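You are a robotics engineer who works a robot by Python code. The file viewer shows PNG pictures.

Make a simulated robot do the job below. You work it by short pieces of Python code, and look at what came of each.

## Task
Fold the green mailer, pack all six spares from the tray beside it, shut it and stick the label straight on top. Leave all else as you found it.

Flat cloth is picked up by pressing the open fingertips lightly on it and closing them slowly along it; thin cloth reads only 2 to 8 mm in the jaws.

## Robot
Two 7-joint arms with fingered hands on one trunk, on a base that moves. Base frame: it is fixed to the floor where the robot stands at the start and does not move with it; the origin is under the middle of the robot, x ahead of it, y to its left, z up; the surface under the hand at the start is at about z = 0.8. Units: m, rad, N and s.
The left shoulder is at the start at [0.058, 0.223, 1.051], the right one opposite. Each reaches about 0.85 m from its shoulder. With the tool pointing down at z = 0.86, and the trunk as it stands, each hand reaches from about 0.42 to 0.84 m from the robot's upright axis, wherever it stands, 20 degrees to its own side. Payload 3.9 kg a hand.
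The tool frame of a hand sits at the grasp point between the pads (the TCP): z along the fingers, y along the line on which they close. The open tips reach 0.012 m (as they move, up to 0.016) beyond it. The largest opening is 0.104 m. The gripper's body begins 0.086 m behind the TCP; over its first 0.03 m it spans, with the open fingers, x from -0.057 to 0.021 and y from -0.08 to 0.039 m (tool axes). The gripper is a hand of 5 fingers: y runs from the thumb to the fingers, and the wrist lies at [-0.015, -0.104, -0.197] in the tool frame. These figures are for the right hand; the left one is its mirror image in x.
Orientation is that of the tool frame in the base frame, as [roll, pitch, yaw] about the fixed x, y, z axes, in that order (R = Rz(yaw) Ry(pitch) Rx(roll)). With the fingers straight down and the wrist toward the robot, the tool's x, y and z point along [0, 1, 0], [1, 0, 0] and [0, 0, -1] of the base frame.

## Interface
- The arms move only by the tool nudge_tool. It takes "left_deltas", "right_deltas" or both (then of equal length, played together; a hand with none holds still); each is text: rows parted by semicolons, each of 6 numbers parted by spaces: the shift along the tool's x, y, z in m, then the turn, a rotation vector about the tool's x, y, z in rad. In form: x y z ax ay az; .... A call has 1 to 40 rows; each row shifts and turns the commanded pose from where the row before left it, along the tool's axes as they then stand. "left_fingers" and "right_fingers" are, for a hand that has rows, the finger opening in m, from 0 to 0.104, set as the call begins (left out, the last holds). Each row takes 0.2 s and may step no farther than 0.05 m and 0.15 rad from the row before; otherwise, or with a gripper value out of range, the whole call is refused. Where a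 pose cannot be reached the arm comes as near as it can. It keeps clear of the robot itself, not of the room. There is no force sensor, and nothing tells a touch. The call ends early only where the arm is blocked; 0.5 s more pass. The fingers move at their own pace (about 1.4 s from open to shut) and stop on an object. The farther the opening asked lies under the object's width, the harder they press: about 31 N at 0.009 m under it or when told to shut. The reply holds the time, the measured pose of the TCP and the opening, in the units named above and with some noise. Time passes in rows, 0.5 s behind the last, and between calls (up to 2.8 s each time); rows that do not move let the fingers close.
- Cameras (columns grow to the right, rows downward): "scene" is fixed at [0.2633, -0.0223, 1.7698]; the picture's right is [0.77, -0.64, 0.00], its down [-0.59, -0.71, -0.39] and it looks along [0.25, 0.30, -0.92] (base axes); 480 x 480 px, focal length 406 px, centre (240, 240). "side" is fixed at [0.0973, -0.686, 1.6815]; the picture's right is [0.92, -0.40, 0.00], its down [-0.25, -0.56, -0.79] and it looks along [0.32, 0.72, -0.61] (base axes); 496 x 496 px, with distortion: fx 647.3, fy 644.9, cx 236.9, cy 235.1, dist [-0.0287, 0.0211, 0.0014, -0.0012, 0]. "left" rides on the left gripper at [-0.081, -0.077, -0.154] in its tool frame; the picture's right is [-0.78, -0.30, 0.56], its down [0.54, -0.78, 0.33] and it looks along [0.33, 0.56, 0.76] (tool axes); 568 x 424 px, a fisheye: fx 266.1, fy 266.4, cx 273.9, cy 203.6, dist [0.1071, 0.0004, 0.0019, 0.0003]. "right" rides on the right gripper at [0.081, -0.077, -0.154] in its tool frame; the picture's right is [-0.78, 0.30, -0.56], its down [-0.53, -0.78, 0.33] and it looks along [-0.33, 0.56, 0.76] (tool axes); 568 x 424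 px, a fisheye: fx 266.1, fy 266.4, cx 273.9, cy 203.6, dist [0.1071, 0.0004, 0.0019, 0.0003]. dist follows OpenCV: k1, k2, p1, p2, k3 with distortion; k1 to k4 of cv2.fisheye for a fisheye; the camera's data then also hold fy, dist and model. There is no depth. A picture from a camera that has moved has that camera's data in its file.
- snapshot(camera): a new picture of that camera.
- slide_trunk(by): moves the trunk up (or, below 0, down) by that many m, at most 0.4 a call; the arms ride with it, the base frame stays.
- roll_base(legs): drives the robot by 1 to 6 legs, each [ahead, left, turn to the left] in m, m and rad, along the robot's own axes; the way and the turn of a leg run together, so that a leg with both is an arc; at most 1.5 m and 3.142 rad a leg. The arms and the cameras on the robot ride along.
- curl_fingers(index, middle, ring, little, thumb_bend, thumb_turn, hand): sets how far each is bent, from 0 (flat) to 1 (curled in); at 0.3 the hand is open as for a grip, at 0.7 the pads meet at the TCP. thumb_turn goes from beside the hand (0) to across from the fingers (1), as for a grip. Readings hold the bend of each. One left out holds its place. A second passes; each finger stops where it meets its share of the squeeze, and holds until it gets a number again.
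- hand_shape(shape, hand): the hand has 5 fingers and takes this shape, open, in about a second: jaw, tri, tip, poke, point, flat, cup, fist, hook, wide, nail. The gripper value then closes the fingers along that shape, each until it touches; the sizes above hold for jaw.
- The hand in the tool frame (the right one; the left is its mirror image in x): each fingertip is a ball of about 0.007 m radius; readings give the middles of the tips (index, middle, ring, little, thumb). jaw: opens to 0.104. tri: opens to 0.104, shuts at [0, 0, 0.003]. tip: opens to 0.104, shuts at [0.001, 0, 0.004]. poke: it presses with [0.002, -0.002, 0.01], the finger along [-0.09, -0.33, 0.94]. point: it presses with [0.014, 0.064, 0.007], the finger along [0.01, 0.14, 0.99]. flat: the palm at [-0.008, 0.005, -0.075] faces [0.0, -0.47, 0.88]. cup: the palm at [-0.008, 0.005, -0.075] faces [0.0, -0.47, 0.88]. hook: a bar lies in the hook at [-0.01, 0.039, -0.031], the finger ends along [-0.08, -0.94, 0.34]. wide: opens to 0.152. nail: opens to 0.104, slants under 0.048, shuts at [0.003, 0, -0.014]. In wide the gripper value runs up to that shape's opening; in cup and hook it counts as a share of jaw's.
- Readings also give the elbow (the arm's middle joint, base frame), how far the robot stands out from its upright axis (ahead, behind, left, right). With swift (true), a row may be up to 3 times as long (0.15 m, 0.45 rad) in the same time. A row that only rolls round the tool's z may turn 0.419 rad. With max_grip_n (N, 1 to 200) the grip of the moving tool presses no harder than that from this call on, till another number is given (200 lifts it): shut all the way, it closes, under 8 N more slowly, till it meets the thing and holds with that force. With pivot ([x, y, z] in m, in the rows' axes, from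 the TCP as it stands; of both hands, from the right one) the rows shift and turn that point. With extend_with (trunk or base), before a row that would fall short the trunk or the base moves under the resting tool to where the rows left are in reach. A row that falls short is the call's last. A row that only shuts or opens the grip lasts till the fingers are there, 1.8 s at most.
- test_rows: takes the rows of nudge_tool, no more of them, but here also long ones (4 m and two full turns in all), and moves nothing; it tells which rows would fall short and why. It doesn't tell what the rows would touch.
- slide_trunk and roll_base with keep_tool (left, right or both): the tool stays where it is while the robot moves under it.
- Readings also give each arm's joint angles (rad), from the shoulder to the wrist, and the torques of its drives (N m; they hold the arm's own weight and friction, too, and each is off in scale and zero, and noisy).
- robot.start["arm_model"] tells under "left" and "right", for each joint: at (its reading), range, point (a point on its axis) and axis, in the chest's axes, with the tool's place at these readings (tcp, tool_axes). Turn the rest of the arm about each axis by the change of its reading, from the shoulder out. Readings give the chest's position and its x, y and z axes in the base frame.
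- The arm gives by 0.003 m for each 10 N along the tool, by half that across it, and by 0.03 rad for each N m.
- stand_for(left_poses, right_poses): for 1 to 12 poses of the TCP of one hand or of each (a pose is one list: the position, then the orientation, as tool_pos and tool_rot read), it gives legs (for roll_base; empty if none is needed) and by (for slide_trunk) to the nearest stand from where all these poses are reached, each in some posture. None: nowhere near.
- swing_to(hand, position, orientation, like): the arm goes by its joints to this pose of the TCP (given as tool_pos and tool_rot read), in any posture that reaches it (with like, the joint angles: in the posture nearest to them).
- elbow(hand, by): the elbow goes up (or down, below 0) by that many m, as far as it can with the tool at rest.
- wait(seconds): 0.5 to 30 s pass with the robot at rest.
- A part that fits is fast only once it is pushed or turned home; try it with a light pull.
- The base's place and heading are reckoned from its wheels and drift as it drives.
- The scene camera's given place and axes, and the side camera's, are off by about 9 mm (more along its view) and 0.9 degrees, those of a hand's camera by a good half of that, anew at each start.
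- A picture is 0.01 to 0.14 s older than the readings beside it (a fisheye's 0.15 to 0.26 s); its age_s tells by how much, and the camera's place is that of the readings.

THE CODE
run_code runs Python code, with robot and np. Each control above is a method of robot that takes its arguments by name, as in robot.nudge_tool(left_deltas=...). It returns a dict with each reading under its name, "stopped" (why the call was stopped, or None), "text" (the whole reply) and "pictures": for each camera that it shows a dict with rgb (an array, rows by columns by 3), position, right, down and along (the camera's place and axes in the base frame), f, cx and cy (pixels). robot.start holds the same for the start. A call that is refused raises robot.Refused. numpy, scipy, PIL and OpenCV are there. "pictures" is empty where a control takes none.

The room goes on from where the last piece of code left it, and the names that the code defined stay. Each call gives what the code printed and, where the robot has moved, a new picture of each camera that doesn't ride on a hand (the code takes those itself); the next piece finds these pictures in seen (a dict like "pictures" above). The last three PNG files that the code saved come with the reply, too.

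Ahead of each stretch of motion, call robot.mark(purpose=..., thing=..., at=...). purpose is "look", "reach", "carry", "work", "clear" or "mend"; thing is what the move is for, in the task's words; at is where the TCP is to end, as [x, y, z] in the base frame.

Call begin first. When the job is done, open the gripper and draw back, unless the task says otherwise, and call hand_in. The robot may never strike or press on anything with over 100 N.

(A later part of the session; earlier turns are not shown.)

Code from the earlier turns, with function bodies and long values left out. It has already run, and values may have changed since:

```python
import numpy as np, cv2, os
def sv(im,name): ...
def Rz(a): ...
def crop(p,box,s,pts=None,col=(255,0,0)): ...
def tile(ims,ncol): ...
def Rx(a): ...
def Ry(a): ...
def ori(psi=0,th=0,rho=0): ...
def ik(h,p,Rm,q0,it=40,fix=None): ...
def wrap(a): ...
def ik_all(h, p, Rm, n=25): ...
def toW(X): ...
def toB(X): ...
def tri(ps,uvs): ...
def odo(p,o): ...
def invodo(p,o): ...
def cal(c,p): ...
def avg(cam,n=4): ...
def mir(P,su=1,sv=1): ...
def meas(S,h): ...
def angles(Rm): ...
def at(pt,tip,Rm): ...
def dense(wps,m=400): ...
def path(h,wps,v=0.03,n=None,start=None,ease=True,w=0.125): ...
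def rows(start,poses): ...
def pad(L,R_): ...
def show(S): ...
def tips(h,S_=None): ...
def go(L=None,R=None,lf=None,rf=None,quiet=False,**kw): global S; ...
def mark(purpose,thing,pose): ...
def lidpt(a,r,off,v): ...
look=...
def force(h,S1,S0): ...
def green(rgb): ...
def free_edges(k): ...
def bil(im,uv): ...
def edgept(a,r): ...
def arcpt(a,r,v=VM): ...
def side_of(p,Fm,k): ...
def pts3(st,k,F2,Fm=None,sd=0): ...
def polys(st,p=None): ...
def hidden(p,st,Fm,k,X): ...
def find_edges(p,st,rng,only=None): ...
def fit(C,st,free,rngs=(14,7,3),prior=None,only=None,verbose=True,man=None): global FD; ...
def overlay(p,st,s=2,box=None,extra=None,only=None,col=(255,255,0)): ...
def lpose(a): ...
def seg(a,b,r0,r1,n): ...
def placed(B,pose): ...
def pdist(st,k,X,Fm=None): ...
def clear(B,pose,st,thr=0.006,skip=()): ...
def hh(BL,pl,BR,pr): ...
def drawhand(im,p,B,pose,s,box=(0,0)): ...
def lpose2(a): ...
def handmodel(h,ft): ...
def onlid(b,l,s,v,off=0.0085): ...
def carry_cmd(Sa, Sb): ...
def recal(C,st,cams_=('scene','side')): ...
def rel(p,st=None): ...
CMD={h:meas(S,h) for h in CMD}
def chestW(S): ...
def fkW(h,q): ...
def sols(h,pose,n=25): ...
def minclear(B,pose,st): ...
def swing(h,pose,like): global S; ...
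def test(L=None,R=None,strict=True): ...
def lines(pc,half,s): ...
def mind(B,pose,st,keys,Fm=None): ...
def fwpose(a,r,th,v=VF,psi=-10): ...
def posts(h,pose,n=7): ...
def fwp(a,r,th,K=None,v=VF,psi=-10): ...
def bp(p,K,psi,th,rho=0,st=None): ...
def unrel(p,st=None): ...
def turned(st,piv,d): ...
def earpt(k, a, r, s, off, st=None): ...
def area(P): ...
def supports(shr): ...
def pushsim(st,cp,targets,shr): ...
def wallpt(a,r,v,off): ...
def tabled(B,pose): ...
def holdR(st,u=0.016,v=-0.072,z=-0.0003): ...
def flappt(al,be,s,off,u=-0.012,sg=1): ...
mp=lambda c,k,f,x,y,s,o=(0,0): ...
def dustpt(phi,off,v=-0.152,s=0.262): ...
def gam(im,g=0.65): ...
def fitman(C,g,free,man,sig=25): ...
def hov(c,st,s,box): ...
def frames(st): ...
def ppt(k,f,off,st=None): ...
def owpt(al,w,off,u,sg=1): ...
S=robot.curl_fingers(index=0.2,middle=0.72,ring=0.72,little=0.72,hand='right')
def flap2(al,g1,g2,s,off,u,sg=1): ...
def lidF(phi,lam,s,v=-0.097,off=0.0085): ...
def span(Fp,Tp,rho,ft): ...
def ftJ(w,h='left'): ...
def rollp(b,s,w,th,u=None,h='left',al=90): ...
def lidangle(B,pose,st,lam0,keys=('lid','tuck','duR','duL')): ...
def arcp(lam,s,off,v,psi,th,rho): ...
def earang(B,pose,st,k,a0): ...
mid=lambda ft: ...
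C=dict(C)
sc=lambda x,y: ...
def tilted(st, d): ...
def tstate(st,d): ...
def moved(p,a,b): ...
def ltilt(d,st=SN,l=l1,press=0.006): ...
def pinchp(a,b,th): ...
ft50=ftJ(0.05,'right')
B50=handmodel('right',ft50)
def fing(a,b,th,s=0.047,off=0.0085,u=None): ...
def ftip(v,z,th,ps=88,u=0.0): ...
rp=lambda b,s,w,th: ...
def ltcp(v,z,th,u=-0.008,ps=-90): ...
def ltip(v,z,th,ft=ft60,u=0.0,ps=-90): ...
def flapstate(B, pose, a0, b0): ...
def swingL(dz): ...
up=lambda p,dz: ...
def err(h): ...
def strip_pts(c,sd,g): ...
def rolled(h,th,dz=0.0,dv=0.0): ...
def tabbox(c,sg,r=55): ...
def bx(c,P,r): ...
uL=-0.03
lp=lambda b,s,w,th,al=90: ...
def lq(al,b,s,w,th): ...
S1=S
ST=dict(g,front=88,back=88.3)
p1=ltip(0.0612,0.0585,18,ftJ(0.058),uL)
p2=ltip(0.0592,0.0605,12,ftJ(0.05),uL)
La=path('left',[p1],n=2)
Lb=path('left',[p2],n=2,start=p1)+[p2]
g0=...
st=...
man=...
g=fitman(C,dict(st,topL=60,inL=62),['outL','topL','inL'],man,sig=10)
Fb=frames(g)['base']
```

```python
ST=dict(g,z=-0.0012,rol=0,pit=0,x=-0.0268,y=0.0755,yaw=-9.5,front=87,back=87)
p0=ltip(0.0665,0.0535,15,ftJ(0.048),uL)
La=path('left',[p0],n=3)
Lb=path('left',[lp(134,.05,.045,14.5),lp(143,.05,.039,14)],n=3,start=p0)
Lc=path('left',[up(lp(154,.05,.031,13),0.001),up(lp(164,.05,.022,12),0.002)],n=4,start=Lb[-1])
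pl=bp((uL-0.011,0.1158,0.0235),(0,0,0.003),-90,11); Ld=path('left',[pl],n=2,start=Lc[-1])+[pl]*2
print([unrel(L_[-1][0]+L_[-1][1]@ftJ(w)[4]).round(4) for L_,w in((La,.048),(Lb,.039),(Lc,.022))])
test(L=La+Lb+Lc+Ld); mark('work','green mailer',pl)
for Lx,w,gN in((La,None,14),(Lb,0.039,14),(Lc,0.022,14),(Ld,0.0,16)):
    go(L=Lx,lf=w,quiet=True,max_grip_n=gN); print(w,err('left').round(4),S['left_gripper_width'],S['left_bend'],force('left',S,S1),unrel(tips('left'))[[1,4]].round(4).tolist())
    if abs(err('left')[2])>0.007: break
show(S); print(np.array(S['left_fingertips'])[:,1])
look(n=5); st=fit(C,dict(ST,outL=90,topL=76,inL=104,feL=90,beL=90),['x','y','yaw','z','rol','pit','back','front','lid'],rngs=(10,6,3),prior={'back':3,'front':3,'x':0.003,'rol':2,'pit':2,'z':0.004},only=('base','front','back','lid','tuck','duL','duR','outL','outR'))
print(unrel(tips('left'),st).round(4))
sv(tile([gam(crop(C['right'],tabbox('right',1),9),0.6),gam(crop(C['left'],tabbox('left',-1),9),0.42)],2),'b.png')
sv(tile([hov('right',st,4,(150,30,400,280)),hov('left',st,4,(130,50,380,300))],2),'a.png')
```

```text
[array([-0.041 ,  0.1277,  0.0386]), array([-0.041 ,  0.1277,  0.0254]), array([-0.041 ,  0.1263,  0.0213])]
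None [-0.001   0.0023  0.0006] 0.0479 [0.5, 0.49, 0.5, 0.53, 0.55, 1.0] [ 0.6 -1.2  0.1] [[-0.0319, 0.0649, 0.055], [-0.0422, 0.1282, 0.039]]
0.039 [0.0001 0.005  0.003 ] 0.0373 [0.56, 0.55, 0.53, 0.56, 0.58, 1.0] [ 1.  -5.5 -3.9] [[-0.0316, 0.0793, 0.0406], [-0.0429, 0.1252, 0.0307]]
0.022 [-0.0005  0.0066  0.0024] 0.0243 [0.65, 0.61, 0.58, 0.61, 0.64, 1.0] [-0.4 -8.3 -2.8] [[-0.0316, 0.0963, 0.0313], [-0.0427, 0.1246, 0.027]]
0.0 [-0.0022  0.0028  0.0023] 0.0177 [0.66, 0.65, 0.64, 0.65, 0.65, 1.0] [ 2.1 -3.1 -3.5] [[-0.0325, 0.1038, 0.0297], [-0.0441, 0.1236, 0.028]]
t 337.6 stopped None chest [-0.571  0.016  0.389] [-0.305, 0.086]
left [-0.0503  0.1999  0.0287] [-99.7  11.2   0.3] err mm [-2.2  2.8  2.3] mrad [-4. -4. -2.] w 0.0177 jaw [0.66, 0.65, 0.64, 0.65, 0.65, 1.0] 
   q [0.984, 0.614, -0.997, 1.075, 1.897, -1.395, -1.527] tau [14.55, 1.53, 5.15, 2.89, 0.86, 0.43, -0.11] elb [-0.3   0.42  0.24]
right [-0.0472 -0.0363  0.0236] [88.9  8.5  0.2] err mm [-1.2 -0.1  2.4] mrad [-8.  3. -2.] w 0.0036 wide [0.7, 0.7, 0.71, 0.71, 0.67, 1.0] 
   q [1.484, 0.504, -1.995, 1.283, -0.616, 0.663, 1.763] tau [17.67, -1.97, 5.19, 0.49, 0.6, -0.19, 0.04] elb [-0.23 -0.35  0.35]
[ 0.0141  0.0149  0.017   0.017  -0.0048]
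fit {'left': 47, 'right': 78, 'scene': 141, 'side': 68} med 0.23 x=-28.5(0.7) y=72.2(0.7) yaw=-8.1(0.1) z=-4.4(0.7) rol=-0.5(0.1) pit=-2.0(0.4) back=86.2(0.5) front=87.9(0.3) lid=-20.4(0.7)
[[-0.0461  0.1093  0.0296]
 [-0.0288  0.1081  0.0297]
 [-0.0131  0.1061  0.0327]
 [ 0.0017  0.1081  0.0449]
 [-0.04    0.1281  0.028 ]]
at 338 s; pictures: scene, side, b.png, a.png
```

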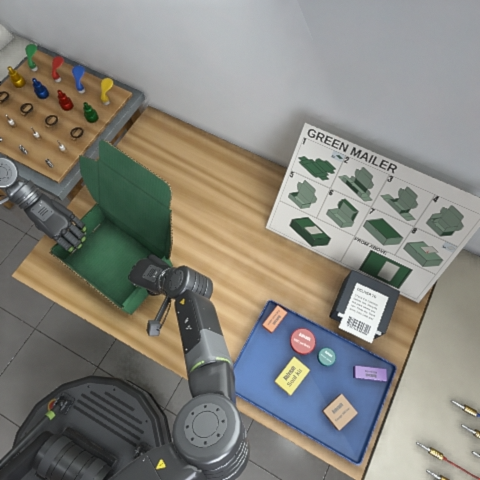

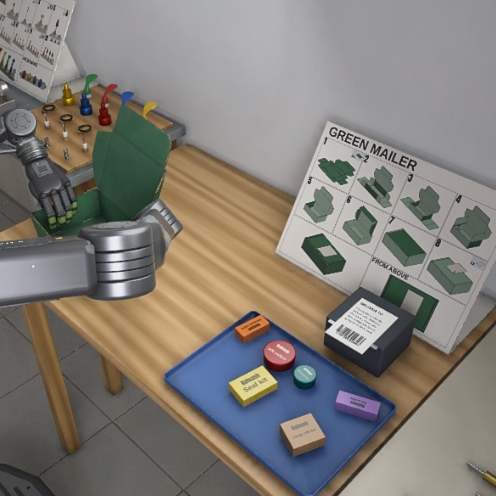

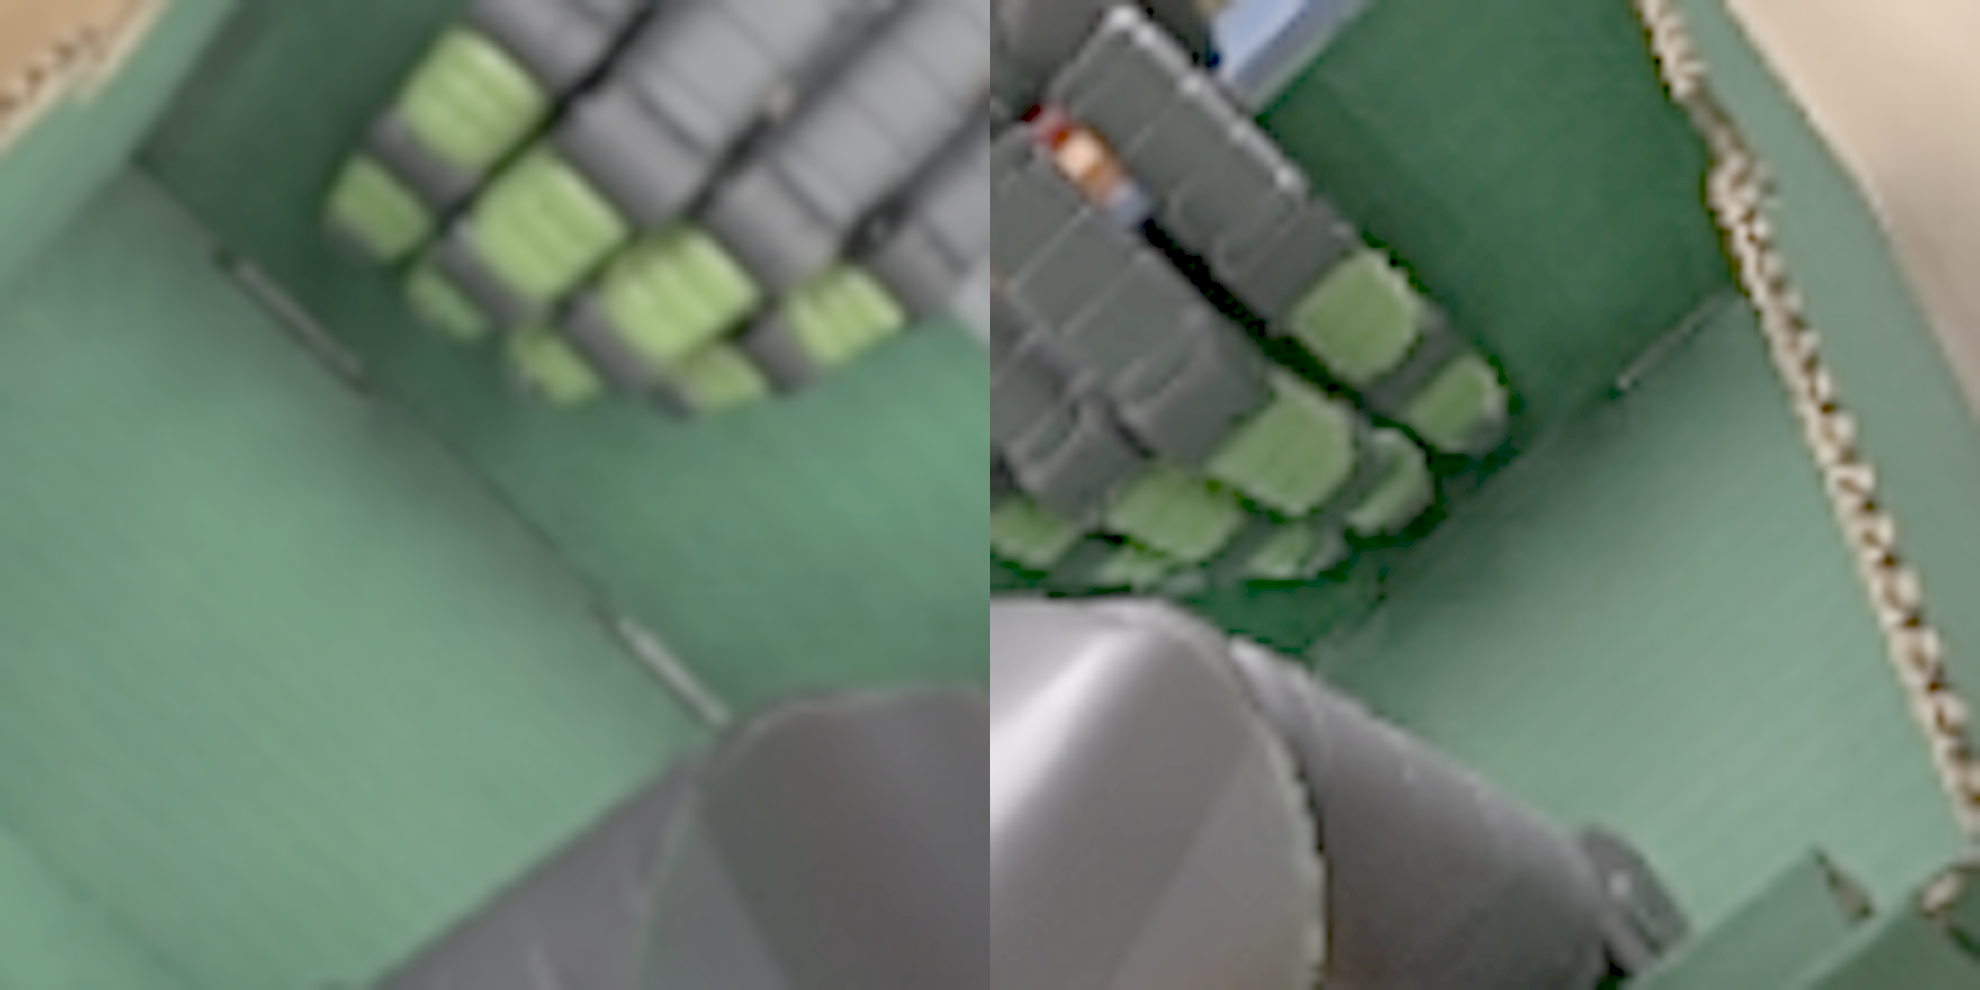

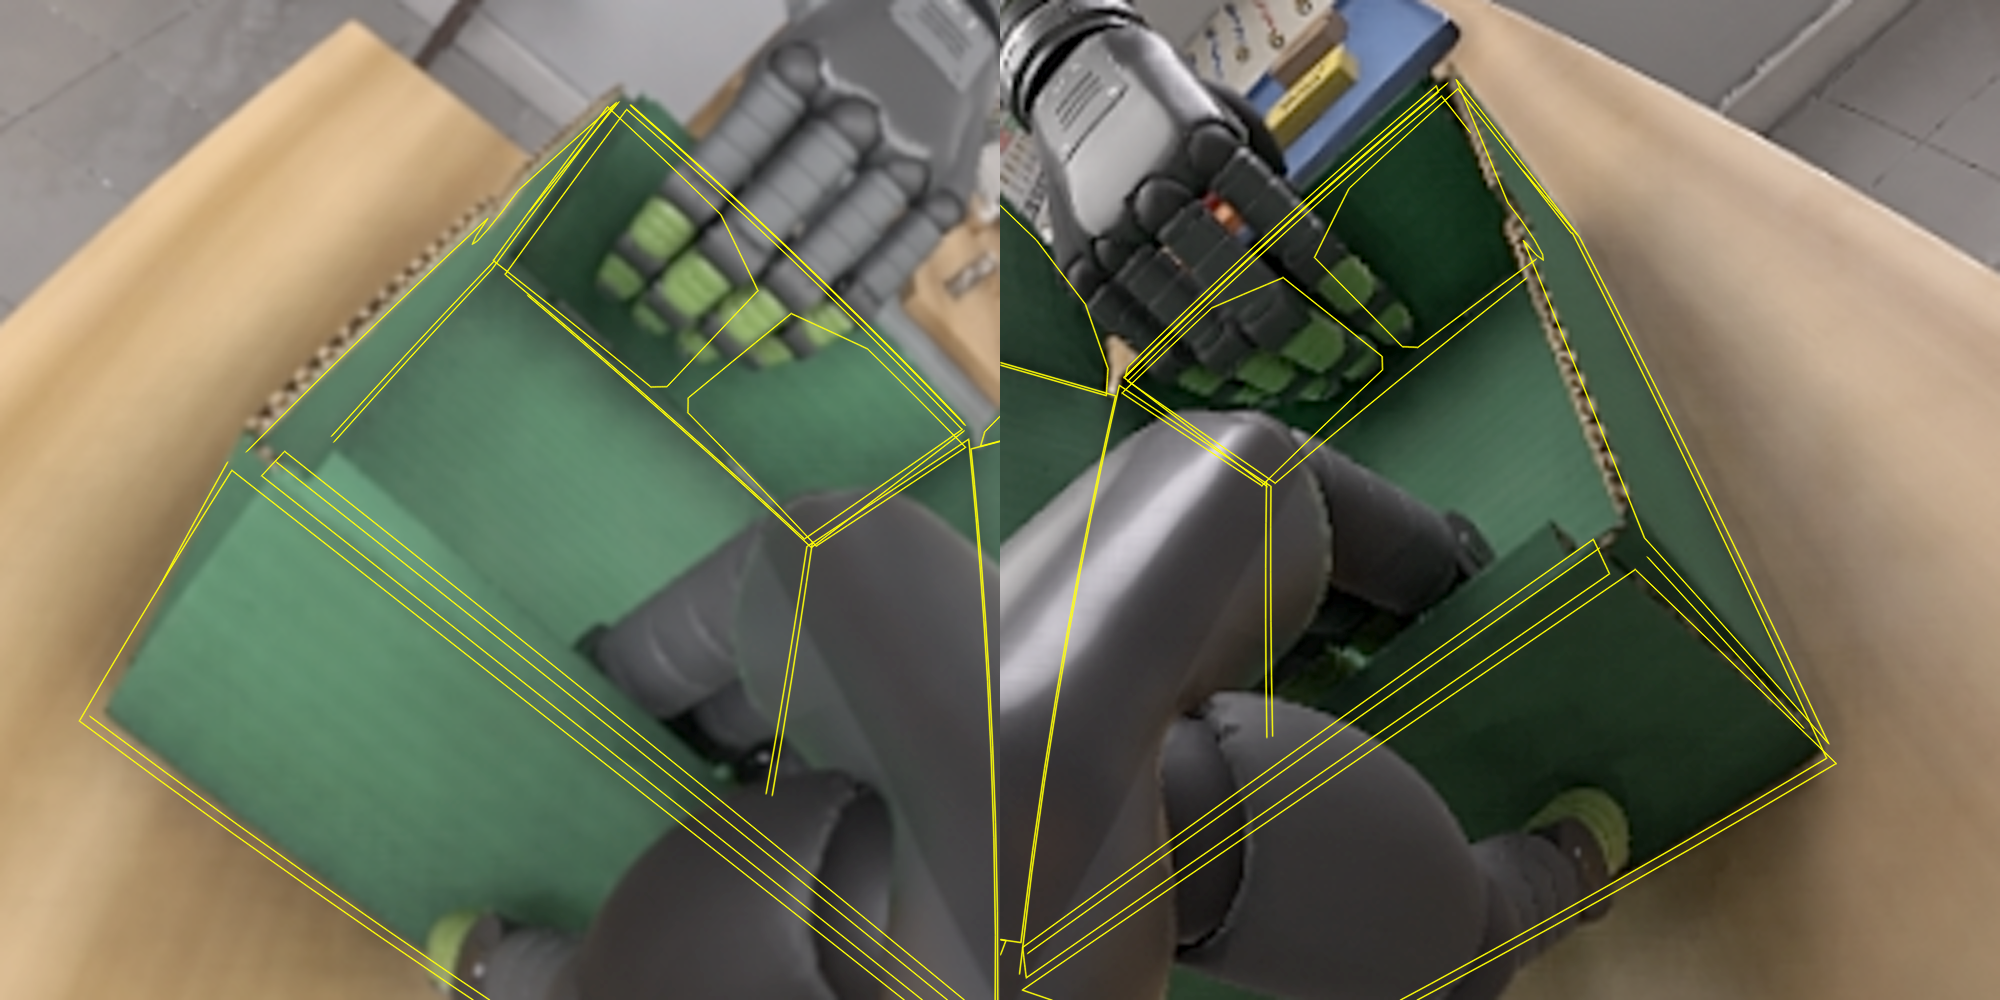

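```python
ST=dict(st,z=-0.0012,rol=0,pit=0,x=-0.0275,y=0.073)
lm=meas(S,'left'); l1=(lm[0]+[0.001,-0.0005,-0.005],CMD['left'][1])
rm=meas(S,'right'); c0=(rm[0]+[0.001,-0.0005,-0.001],CMD['right'][1])
hv=bp((0.038,0.1115,0.093),ft50[0],62,22)
wR=[(c0[0]+[-0.004,0,0.04],c0[1]),(c0[0]+[-0.014,0.008,0.085],ori(86,11)),bp((-0.012,0.02,0.13),ft50[0],76,17),up(hv,0.02),hv]
Ra=[c0]+path('right',wR,v=0.032,start=c0)
BLc=handmodel('left',S['left_fingertips'])
print(len(Ra),[clear(B50,p,ST,0.005) for p in Ra[1:]],[hh(BLc,l1,B50,p)[0] for p in Ra[-5:]])
test(L=[l1],R=Ra+[up(hv,-0.028)]); mark('reach','green mailer',hv); go(L=[l1],R=Ra,rf=0.05)
look(n=6); st=fit(C,dict(ST),['x','y','yaw','z','rol','pit','back','front','lid'],rngs=(14,8,5,3),prior={'back':3,'front':3,'x':0.005,'rol':1,'pit':1,'z':0.002},only=('base','front','back','lid','tuck','duL','duR','outR','outL','inR'))
print(unrel(tips('right'),st).round(4),unrel(tips('left'),st).round(4))
ST=dict(st); tp=tips('right')[0]; r=unrel(tp)
ex=[[rel((r[0],r[1],z)) for z in(r[2],0.075)],[rel((r[0],v,0.075)) for v in(0.1105,0.1198)]]
ims=[]
for c in('right','left'):
    b=bx(c,tp-[0,0,0.012],40); ims+=[gam(crop(C[c],b,11),0.6),gam(overlay(C[c],ST,11,b,extra=ex,only=('topL','outL','inL','back')),0.6)]
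sv(tile(ims,2),'a.png'); sv(tile([hov('left',st,2,(100,0,568,424)),hov('right',st,2,(0,0,468,424))],2),'b.png')
```

```text
13 [[], [], [], [], [], [], [], [], [], [], [], []] [0.048, 0.027, 0.015, 0.013, 0.014]
t 341.4 stopped None chest [-0.57   0.017  0.389] [-0.305, 0.086]
left [-0.0502  0.2002  0.0287] [-99.8  11.2  -0.1] err mm [-1.   0.8  5. ] mrad [-3.  2. -5.] w 0.014 jaw [0.66, 0.66, 0.65, 0.65, 0.75, 1.0] 
   q [0.986, 0.613, -0.997, 1.075, 1.897, -1.398, -1.525] tau [12.06, 5.04, 3.9, 1.58, -0.27, 0.02, -0.08] elb [-0.3   0.41  0.24]
right [0.0121 0.1494 0.0845] [53.9 21.5  0.1] err mm [-0.3 -0.1  0.2] mrad [-7.  6.  1.] w 0.0495 wide [0.51, 0.51, 0.51, 0.5, 0.51, 1.0] 
   q [1.724, 0.037, -2.334, 1.316, -0.375, -0.185, 2.423] tau [20.06, 0.95, 5.07, -2.54, -0.23, -0.55, 0.0] elb [-0.2  -0.2   0.42]
fit {'left': 31, 'right': 36, 'scene': 105, 'side': 67} med 0.22 x=-28.1(0.8) y=73.0(0.9) yaw=-7.9(0.1) z=-2.6(0.9) rol=-0.6(0.2) pit=-1.2(0.6) back=87.0(0.8) front=86.5(0.7) lid=-20.5(1.1)
[[0.0383 0.1122 0.0927]
 [0.0536 0.1041 0.0926]
 [0.068  0.0952 0.0959]
 [0.0798 0.0857 0.1086]
 [0.0156 0.0555 0.0698]] [[-0.0457  0.1087  0.0286]
 [-0.03    0.1083  0.0294]
 [-0.0128  0.1073  0.032 ]
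 [ 0.0028  0.1078  0.0438]
 [-0.0399  0.1278  0.0265]]
at 341 s; pictures: scene, side, a.png, b.png
```

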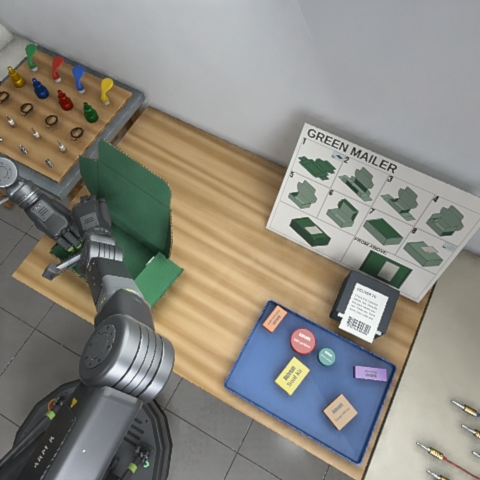

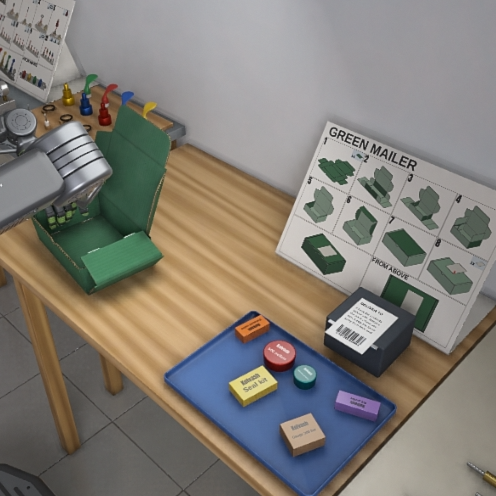

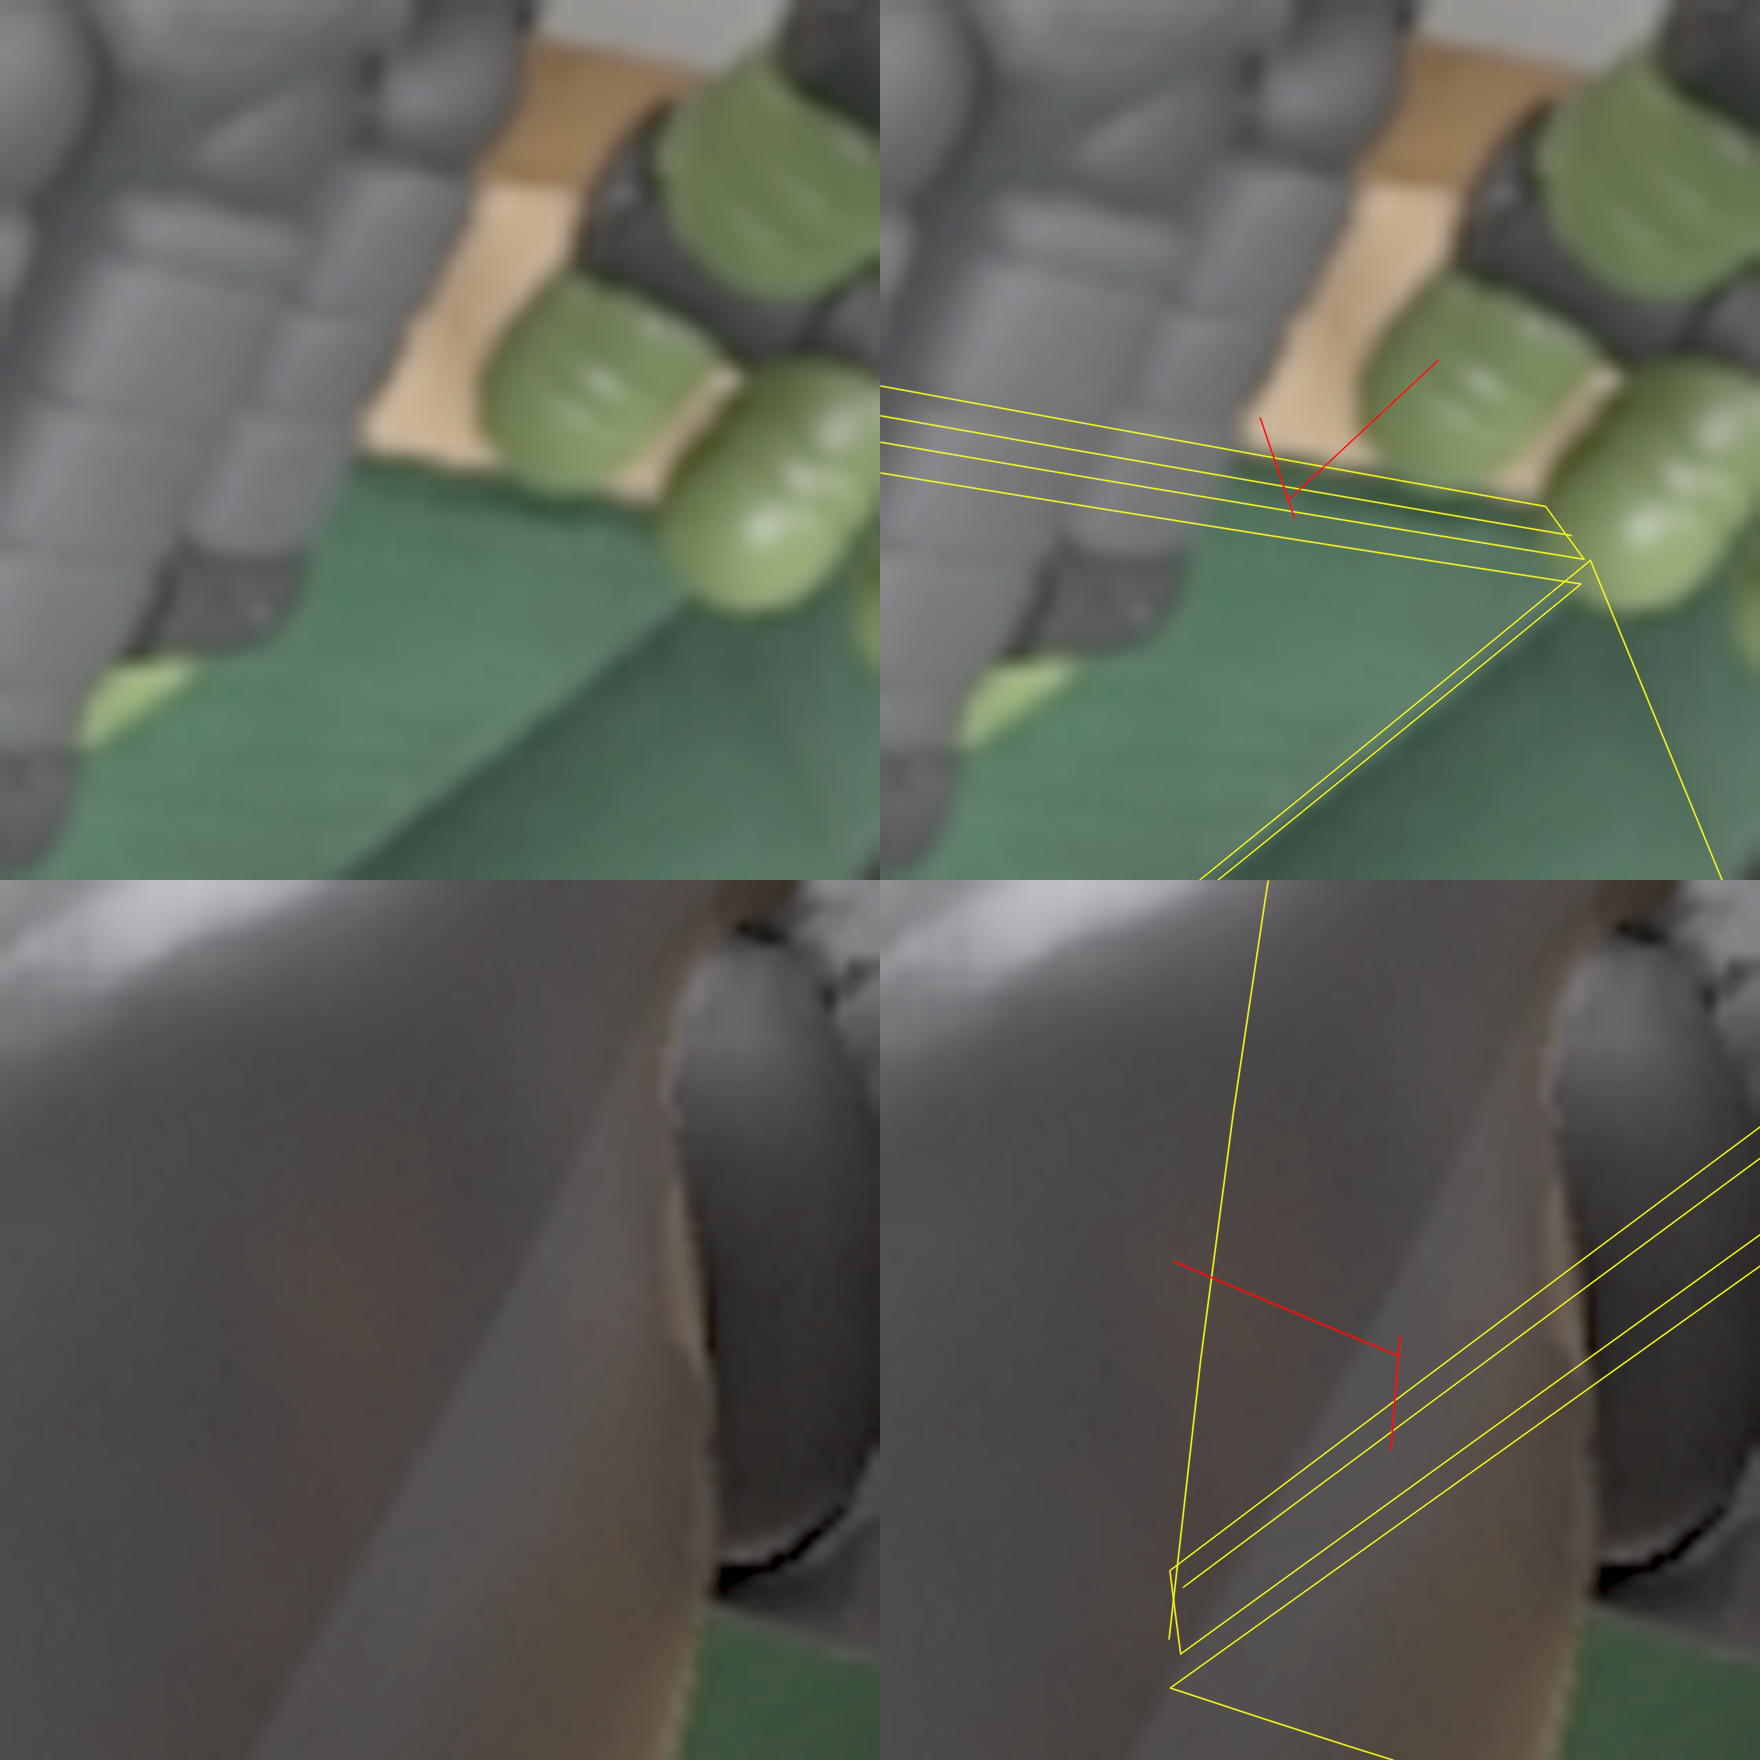

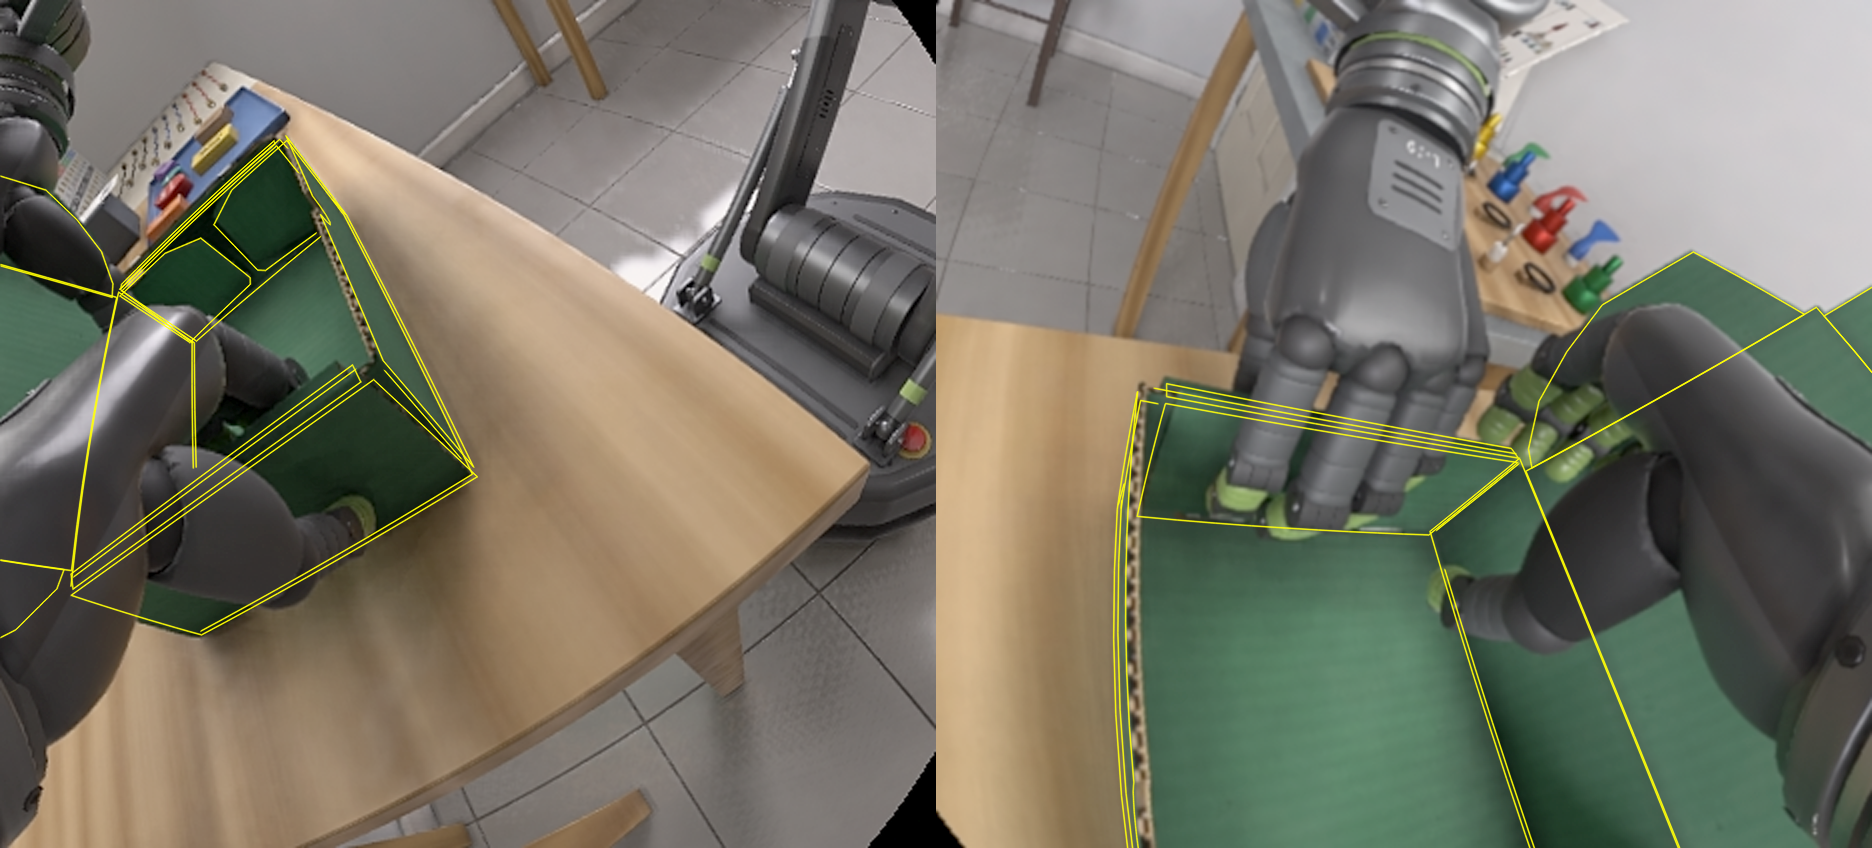

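```python
Cb=dict(C); KI=np.array(S['right_fingertips'][0]); Rh=CMD['right'][1]; tp0=CMD['right'][0]+Rh@KI; dv=Rz(np.radians(ST['yaw']))@[0,1,0]
p1=at(tp0+dv*0.001+[0,0,-0.007],KI,Rh); p2=at(tp0-dv*0.003+[0,0,-0.027],KI,Rh)
Ra=path('right',[p1],n=2)+path('right',[p2],n=4,start=p1)+[p2]
test(R=Ra); mark('work','green mailer',p2); Sb=S
go(R=Ra,L=[CMD['left']],lf=0.0,max_grip_n=7); print(force('right',S,Sb),force('left',S,Sb),S['right_fingertips'][0],np.array(S['left_fingertips'])[:,1])
look(n=6); print(unrel(tips('right'))[0].round(4))
ims=[]
for c,P in(('right',(0.04,0.112,0.04)),('left',(-0.07,0.114,0.074))):
    b=bx(c,rel(P),45); ims+=[gam(crop(Cb[c],b,10),0.6),gam(crop(C[c],b,10),0.6)]
sv(tile(ims,2),'a.png')
```

```text
t 343.3 stopped None chest [-0.572  0.015  0.388] [-0.305, 0.086]
left [-0.0486  0.1992  0.0275] [-99.6  11.1   0.2] err mm [ 0.7 -0.2  3.8] mrad [-2. -3. -1.] w 0.0117 jaw [0.65, 0.66, 0.65, 0.66, 0.67, 1.0] 
   q [0.984, 0.611, -0.998, 1.066, 1.894, -1.396, -1.531] tau [12.75, 3.7, 4.45, 2.45, 0.5, -0.51, 0.02] elb [-0.3   0.42  0.24]
right [0.0113 0.1497 0.0677] [54.  23.5  0. ] err mm [-0.8  3.2 10.4] mrad [ 22. -16.   3.] w 0.0527 wide [0.47, 0.51, 0.51, 0.51, 0.51, 1.0] 
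   q [1.642, 0.068, -2.278, 1.292, -0.433, -0.202, 2.381] tau [11.35, 1.63, -1.68, -1.23, 0.05, 0.91, -0.33] elb [-0.2  -0.21  0.39]
[  3.    0.5 -17.6] [-2.6 -1.2  3.2] [0.006, 0.0361, 0.0042] [ 0.0141  0.0142  0.0146  0.0154 -0.0071]
[0.0395 0.1149 0.0783]
at 343 s; pictures: scene, side, a.png
```

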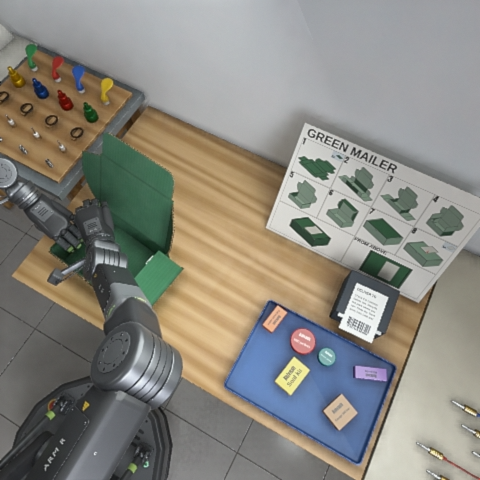

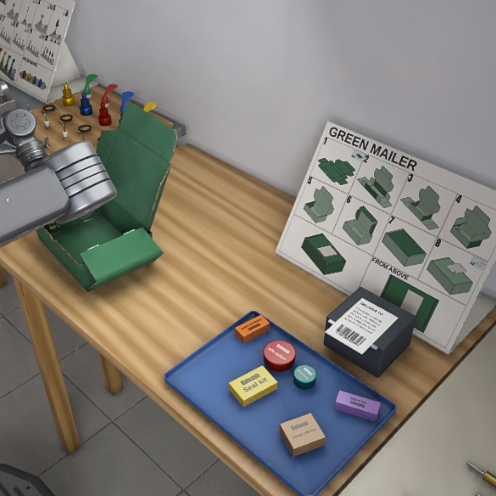

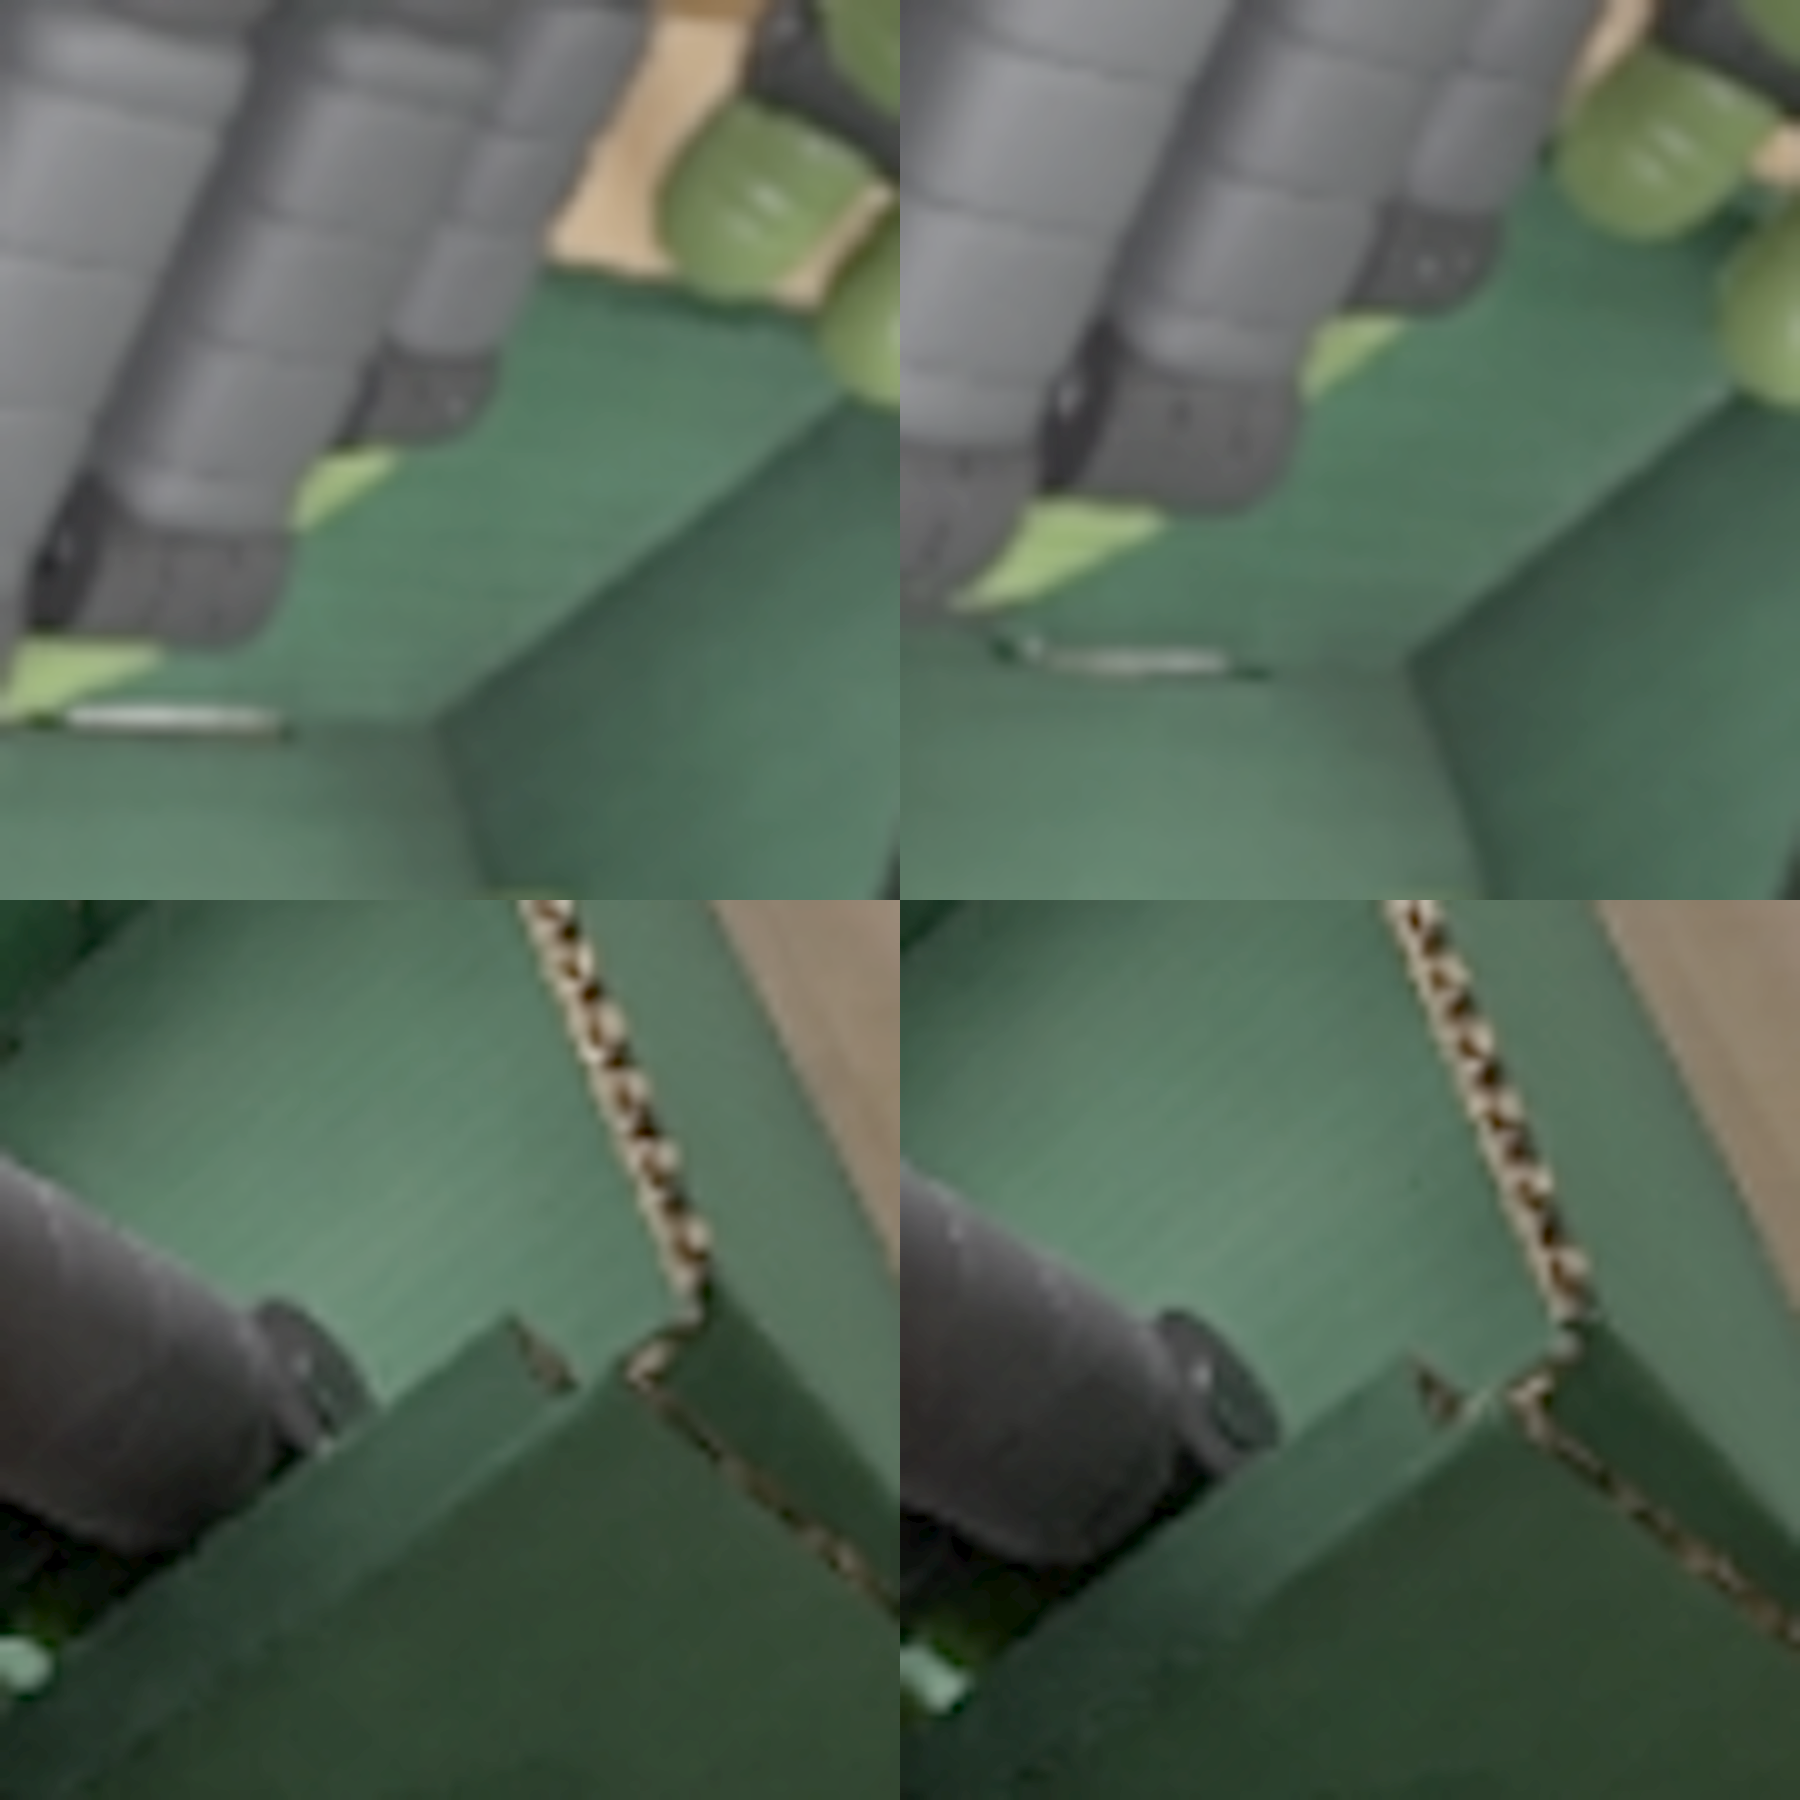

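```python
c0=CMD['right']; p3=(c0[0]-dv*0.002+[0,0,-0.003],c0[1])
lm=meas(S,'left'); l1=(lm[0]+lm[1]@[0,0.002,0]+[0,0,-0.0005],CMD['left'][1])
mark('work','green mailer',p3); go(R=[p3],quiet=True); print(force('right',S,Sb),unrel(tips('right'))[0].round(4))
go(L=[CMD['left']]*3+[l1],lf=0.036,max_grip_n=200,quiet=True); print(S['left_gripper_width'],np.array(S['left_fingertips'])[:,1])
ST=dict(ST,outR=46,topR=52,inR=58,feR=84,beR=84,topL=90,inL=90,z=-0.0012,rol=0,pit=0)
ft52=ftJ(0.052,'right'); B52=handmodel('right',ft52)
def rtip(v,z,th,ft=ft52,u=0.0,ps=90): return bp((u,v,z),ft[1],ps,th)
UR=0.008
p4=(p3[0]+dv*0.004+[0,0,0.019],p3[1]); p5=up(p4,0.016)
wR=[bp((0.01,0.04,0.135),ft50[0],70,22),rtip(-0.07,0.145,28,u=0.0,ps=84),rtip(-0.125,0.135,34,u=UR,ps=90),rtip(-0.134,0.112,37,u=UR)]
Ra=path('right',[p4],n=4,start=p3)+[p5]+path('right',wR,v=0.04,start=p5)
print(len(Ra),[clear(B52,p,ST,0.006) for p in Ra[4:]])
test(R=Ra+[rtip(-0.126,0.09,37,u=UR)]); mark('reach','green mailer',Ra[-1]); go(R=Ra,rf=0.052)
look(n=6); st=fit(C,dict(ST,front=85,back=85),['x','y','yaw','back','front','lid','feR','beR'],rngs=(12,8,5,3),prior={'back':3,'front':3,'x':0.005,'feR':5,'beR':5},only=('base','front','back','lid','tuck','duL','duR','outL','feR','beR'))
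print(unrel(tips('right'),st).round(4),unrel(tips('left'),st).round(4))
sv(tile([gam(crop(C['left'],(130,20,380,270),4),0.55),hov('left',st,4,(130,20,380,270))],2),'a.png'); sv(tile([gam(crop(C['right'],(130,70,400,340),3.6),0.6),hov('right',st,3.6,(130,70,400,340))],2),'b.png')
sv(tile([hov('side',st,5,(0,150,190,310)),hov('scene',st,5,(20,180,210,340))],2),'c.png')
```

```text
[  2.1  -1.7 -21.4] [0.0387 0.1122 0.0793]
0.0358 [ 0.0253  0.0245  0.026   0.0286 -0.0263]
15 [[], [], [], [], [], [], [], [], [], [], []]
t 351.3 stopped None chest [-0.57   0.014  0.388] [-0.305, 0.086]
left [-0.0483  0.1987  0.0271] [-99.6  10.9  -0.1] err mm [ 0.6  1.4 -0.3] mrad [ 2.  2. -2.] w 0.0358 jaw [0.56, 0.56, 0.56, 0.56, 0.56, 1.0] 
   q [0.986, 0.609, -0.998, 1.073, 1.89, -1.396, -1.522] tau [15.26, 3.42, 5.96, 3.33, 0.93, 0.02, 0.02] elb [-0.3   0.41  0.24]
right [-0.054  -0.0871  0.0955] [82.  36.6  0.1] err mm [-0.5  0.7  0.2] mrad [-6.  2. -1.] w 0.0515 wide [0.51, 0.5, 0.5, 0.51, 0.51, 1.0] 
   q [1.145, 0.84, -1.485, 1.408, -0.374, 0.791, 1.429] tau [16.4, 3.4, 6.02, 2.05, 0.72, 0.21, 0.09] elb [-0.32 -0.43  0.28]
fit {'left': 43, 'right': 75, 'scene': 127, 'side': 69} med 0.27 x=-32.9(0.7) y=68.2(0.7) yaw=-7.9(0.1) back=82.9(0.6) front=86.9(0.4) lid=-19.7(0.7) feR=84.0(5.0) beR=84.1(4.9)
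[[-5.600e-03 -1.271e-01  1.119e-01]
 [ 1.240e-02 -1.284e-01  1.121e-01]
 [ 2.800e-02 -1.302e-01  1.145e-01]
 [ 4.330e-02 -1.362e-01  1.264e-01]
 [-1.000e-04 -1.814e-01  7.230e-02]] [[-0.0404  0.1018  0.0285]
 [-0.0235  0.102   0.0275]
 [-0.0069  0.1005  0.0305]
 [ 0.0097  0.1     0.0442]
 [-0.032   0.1524  0.0192]]
at 351 s; pictures: scene, side, a.png, b.png, c.png
```

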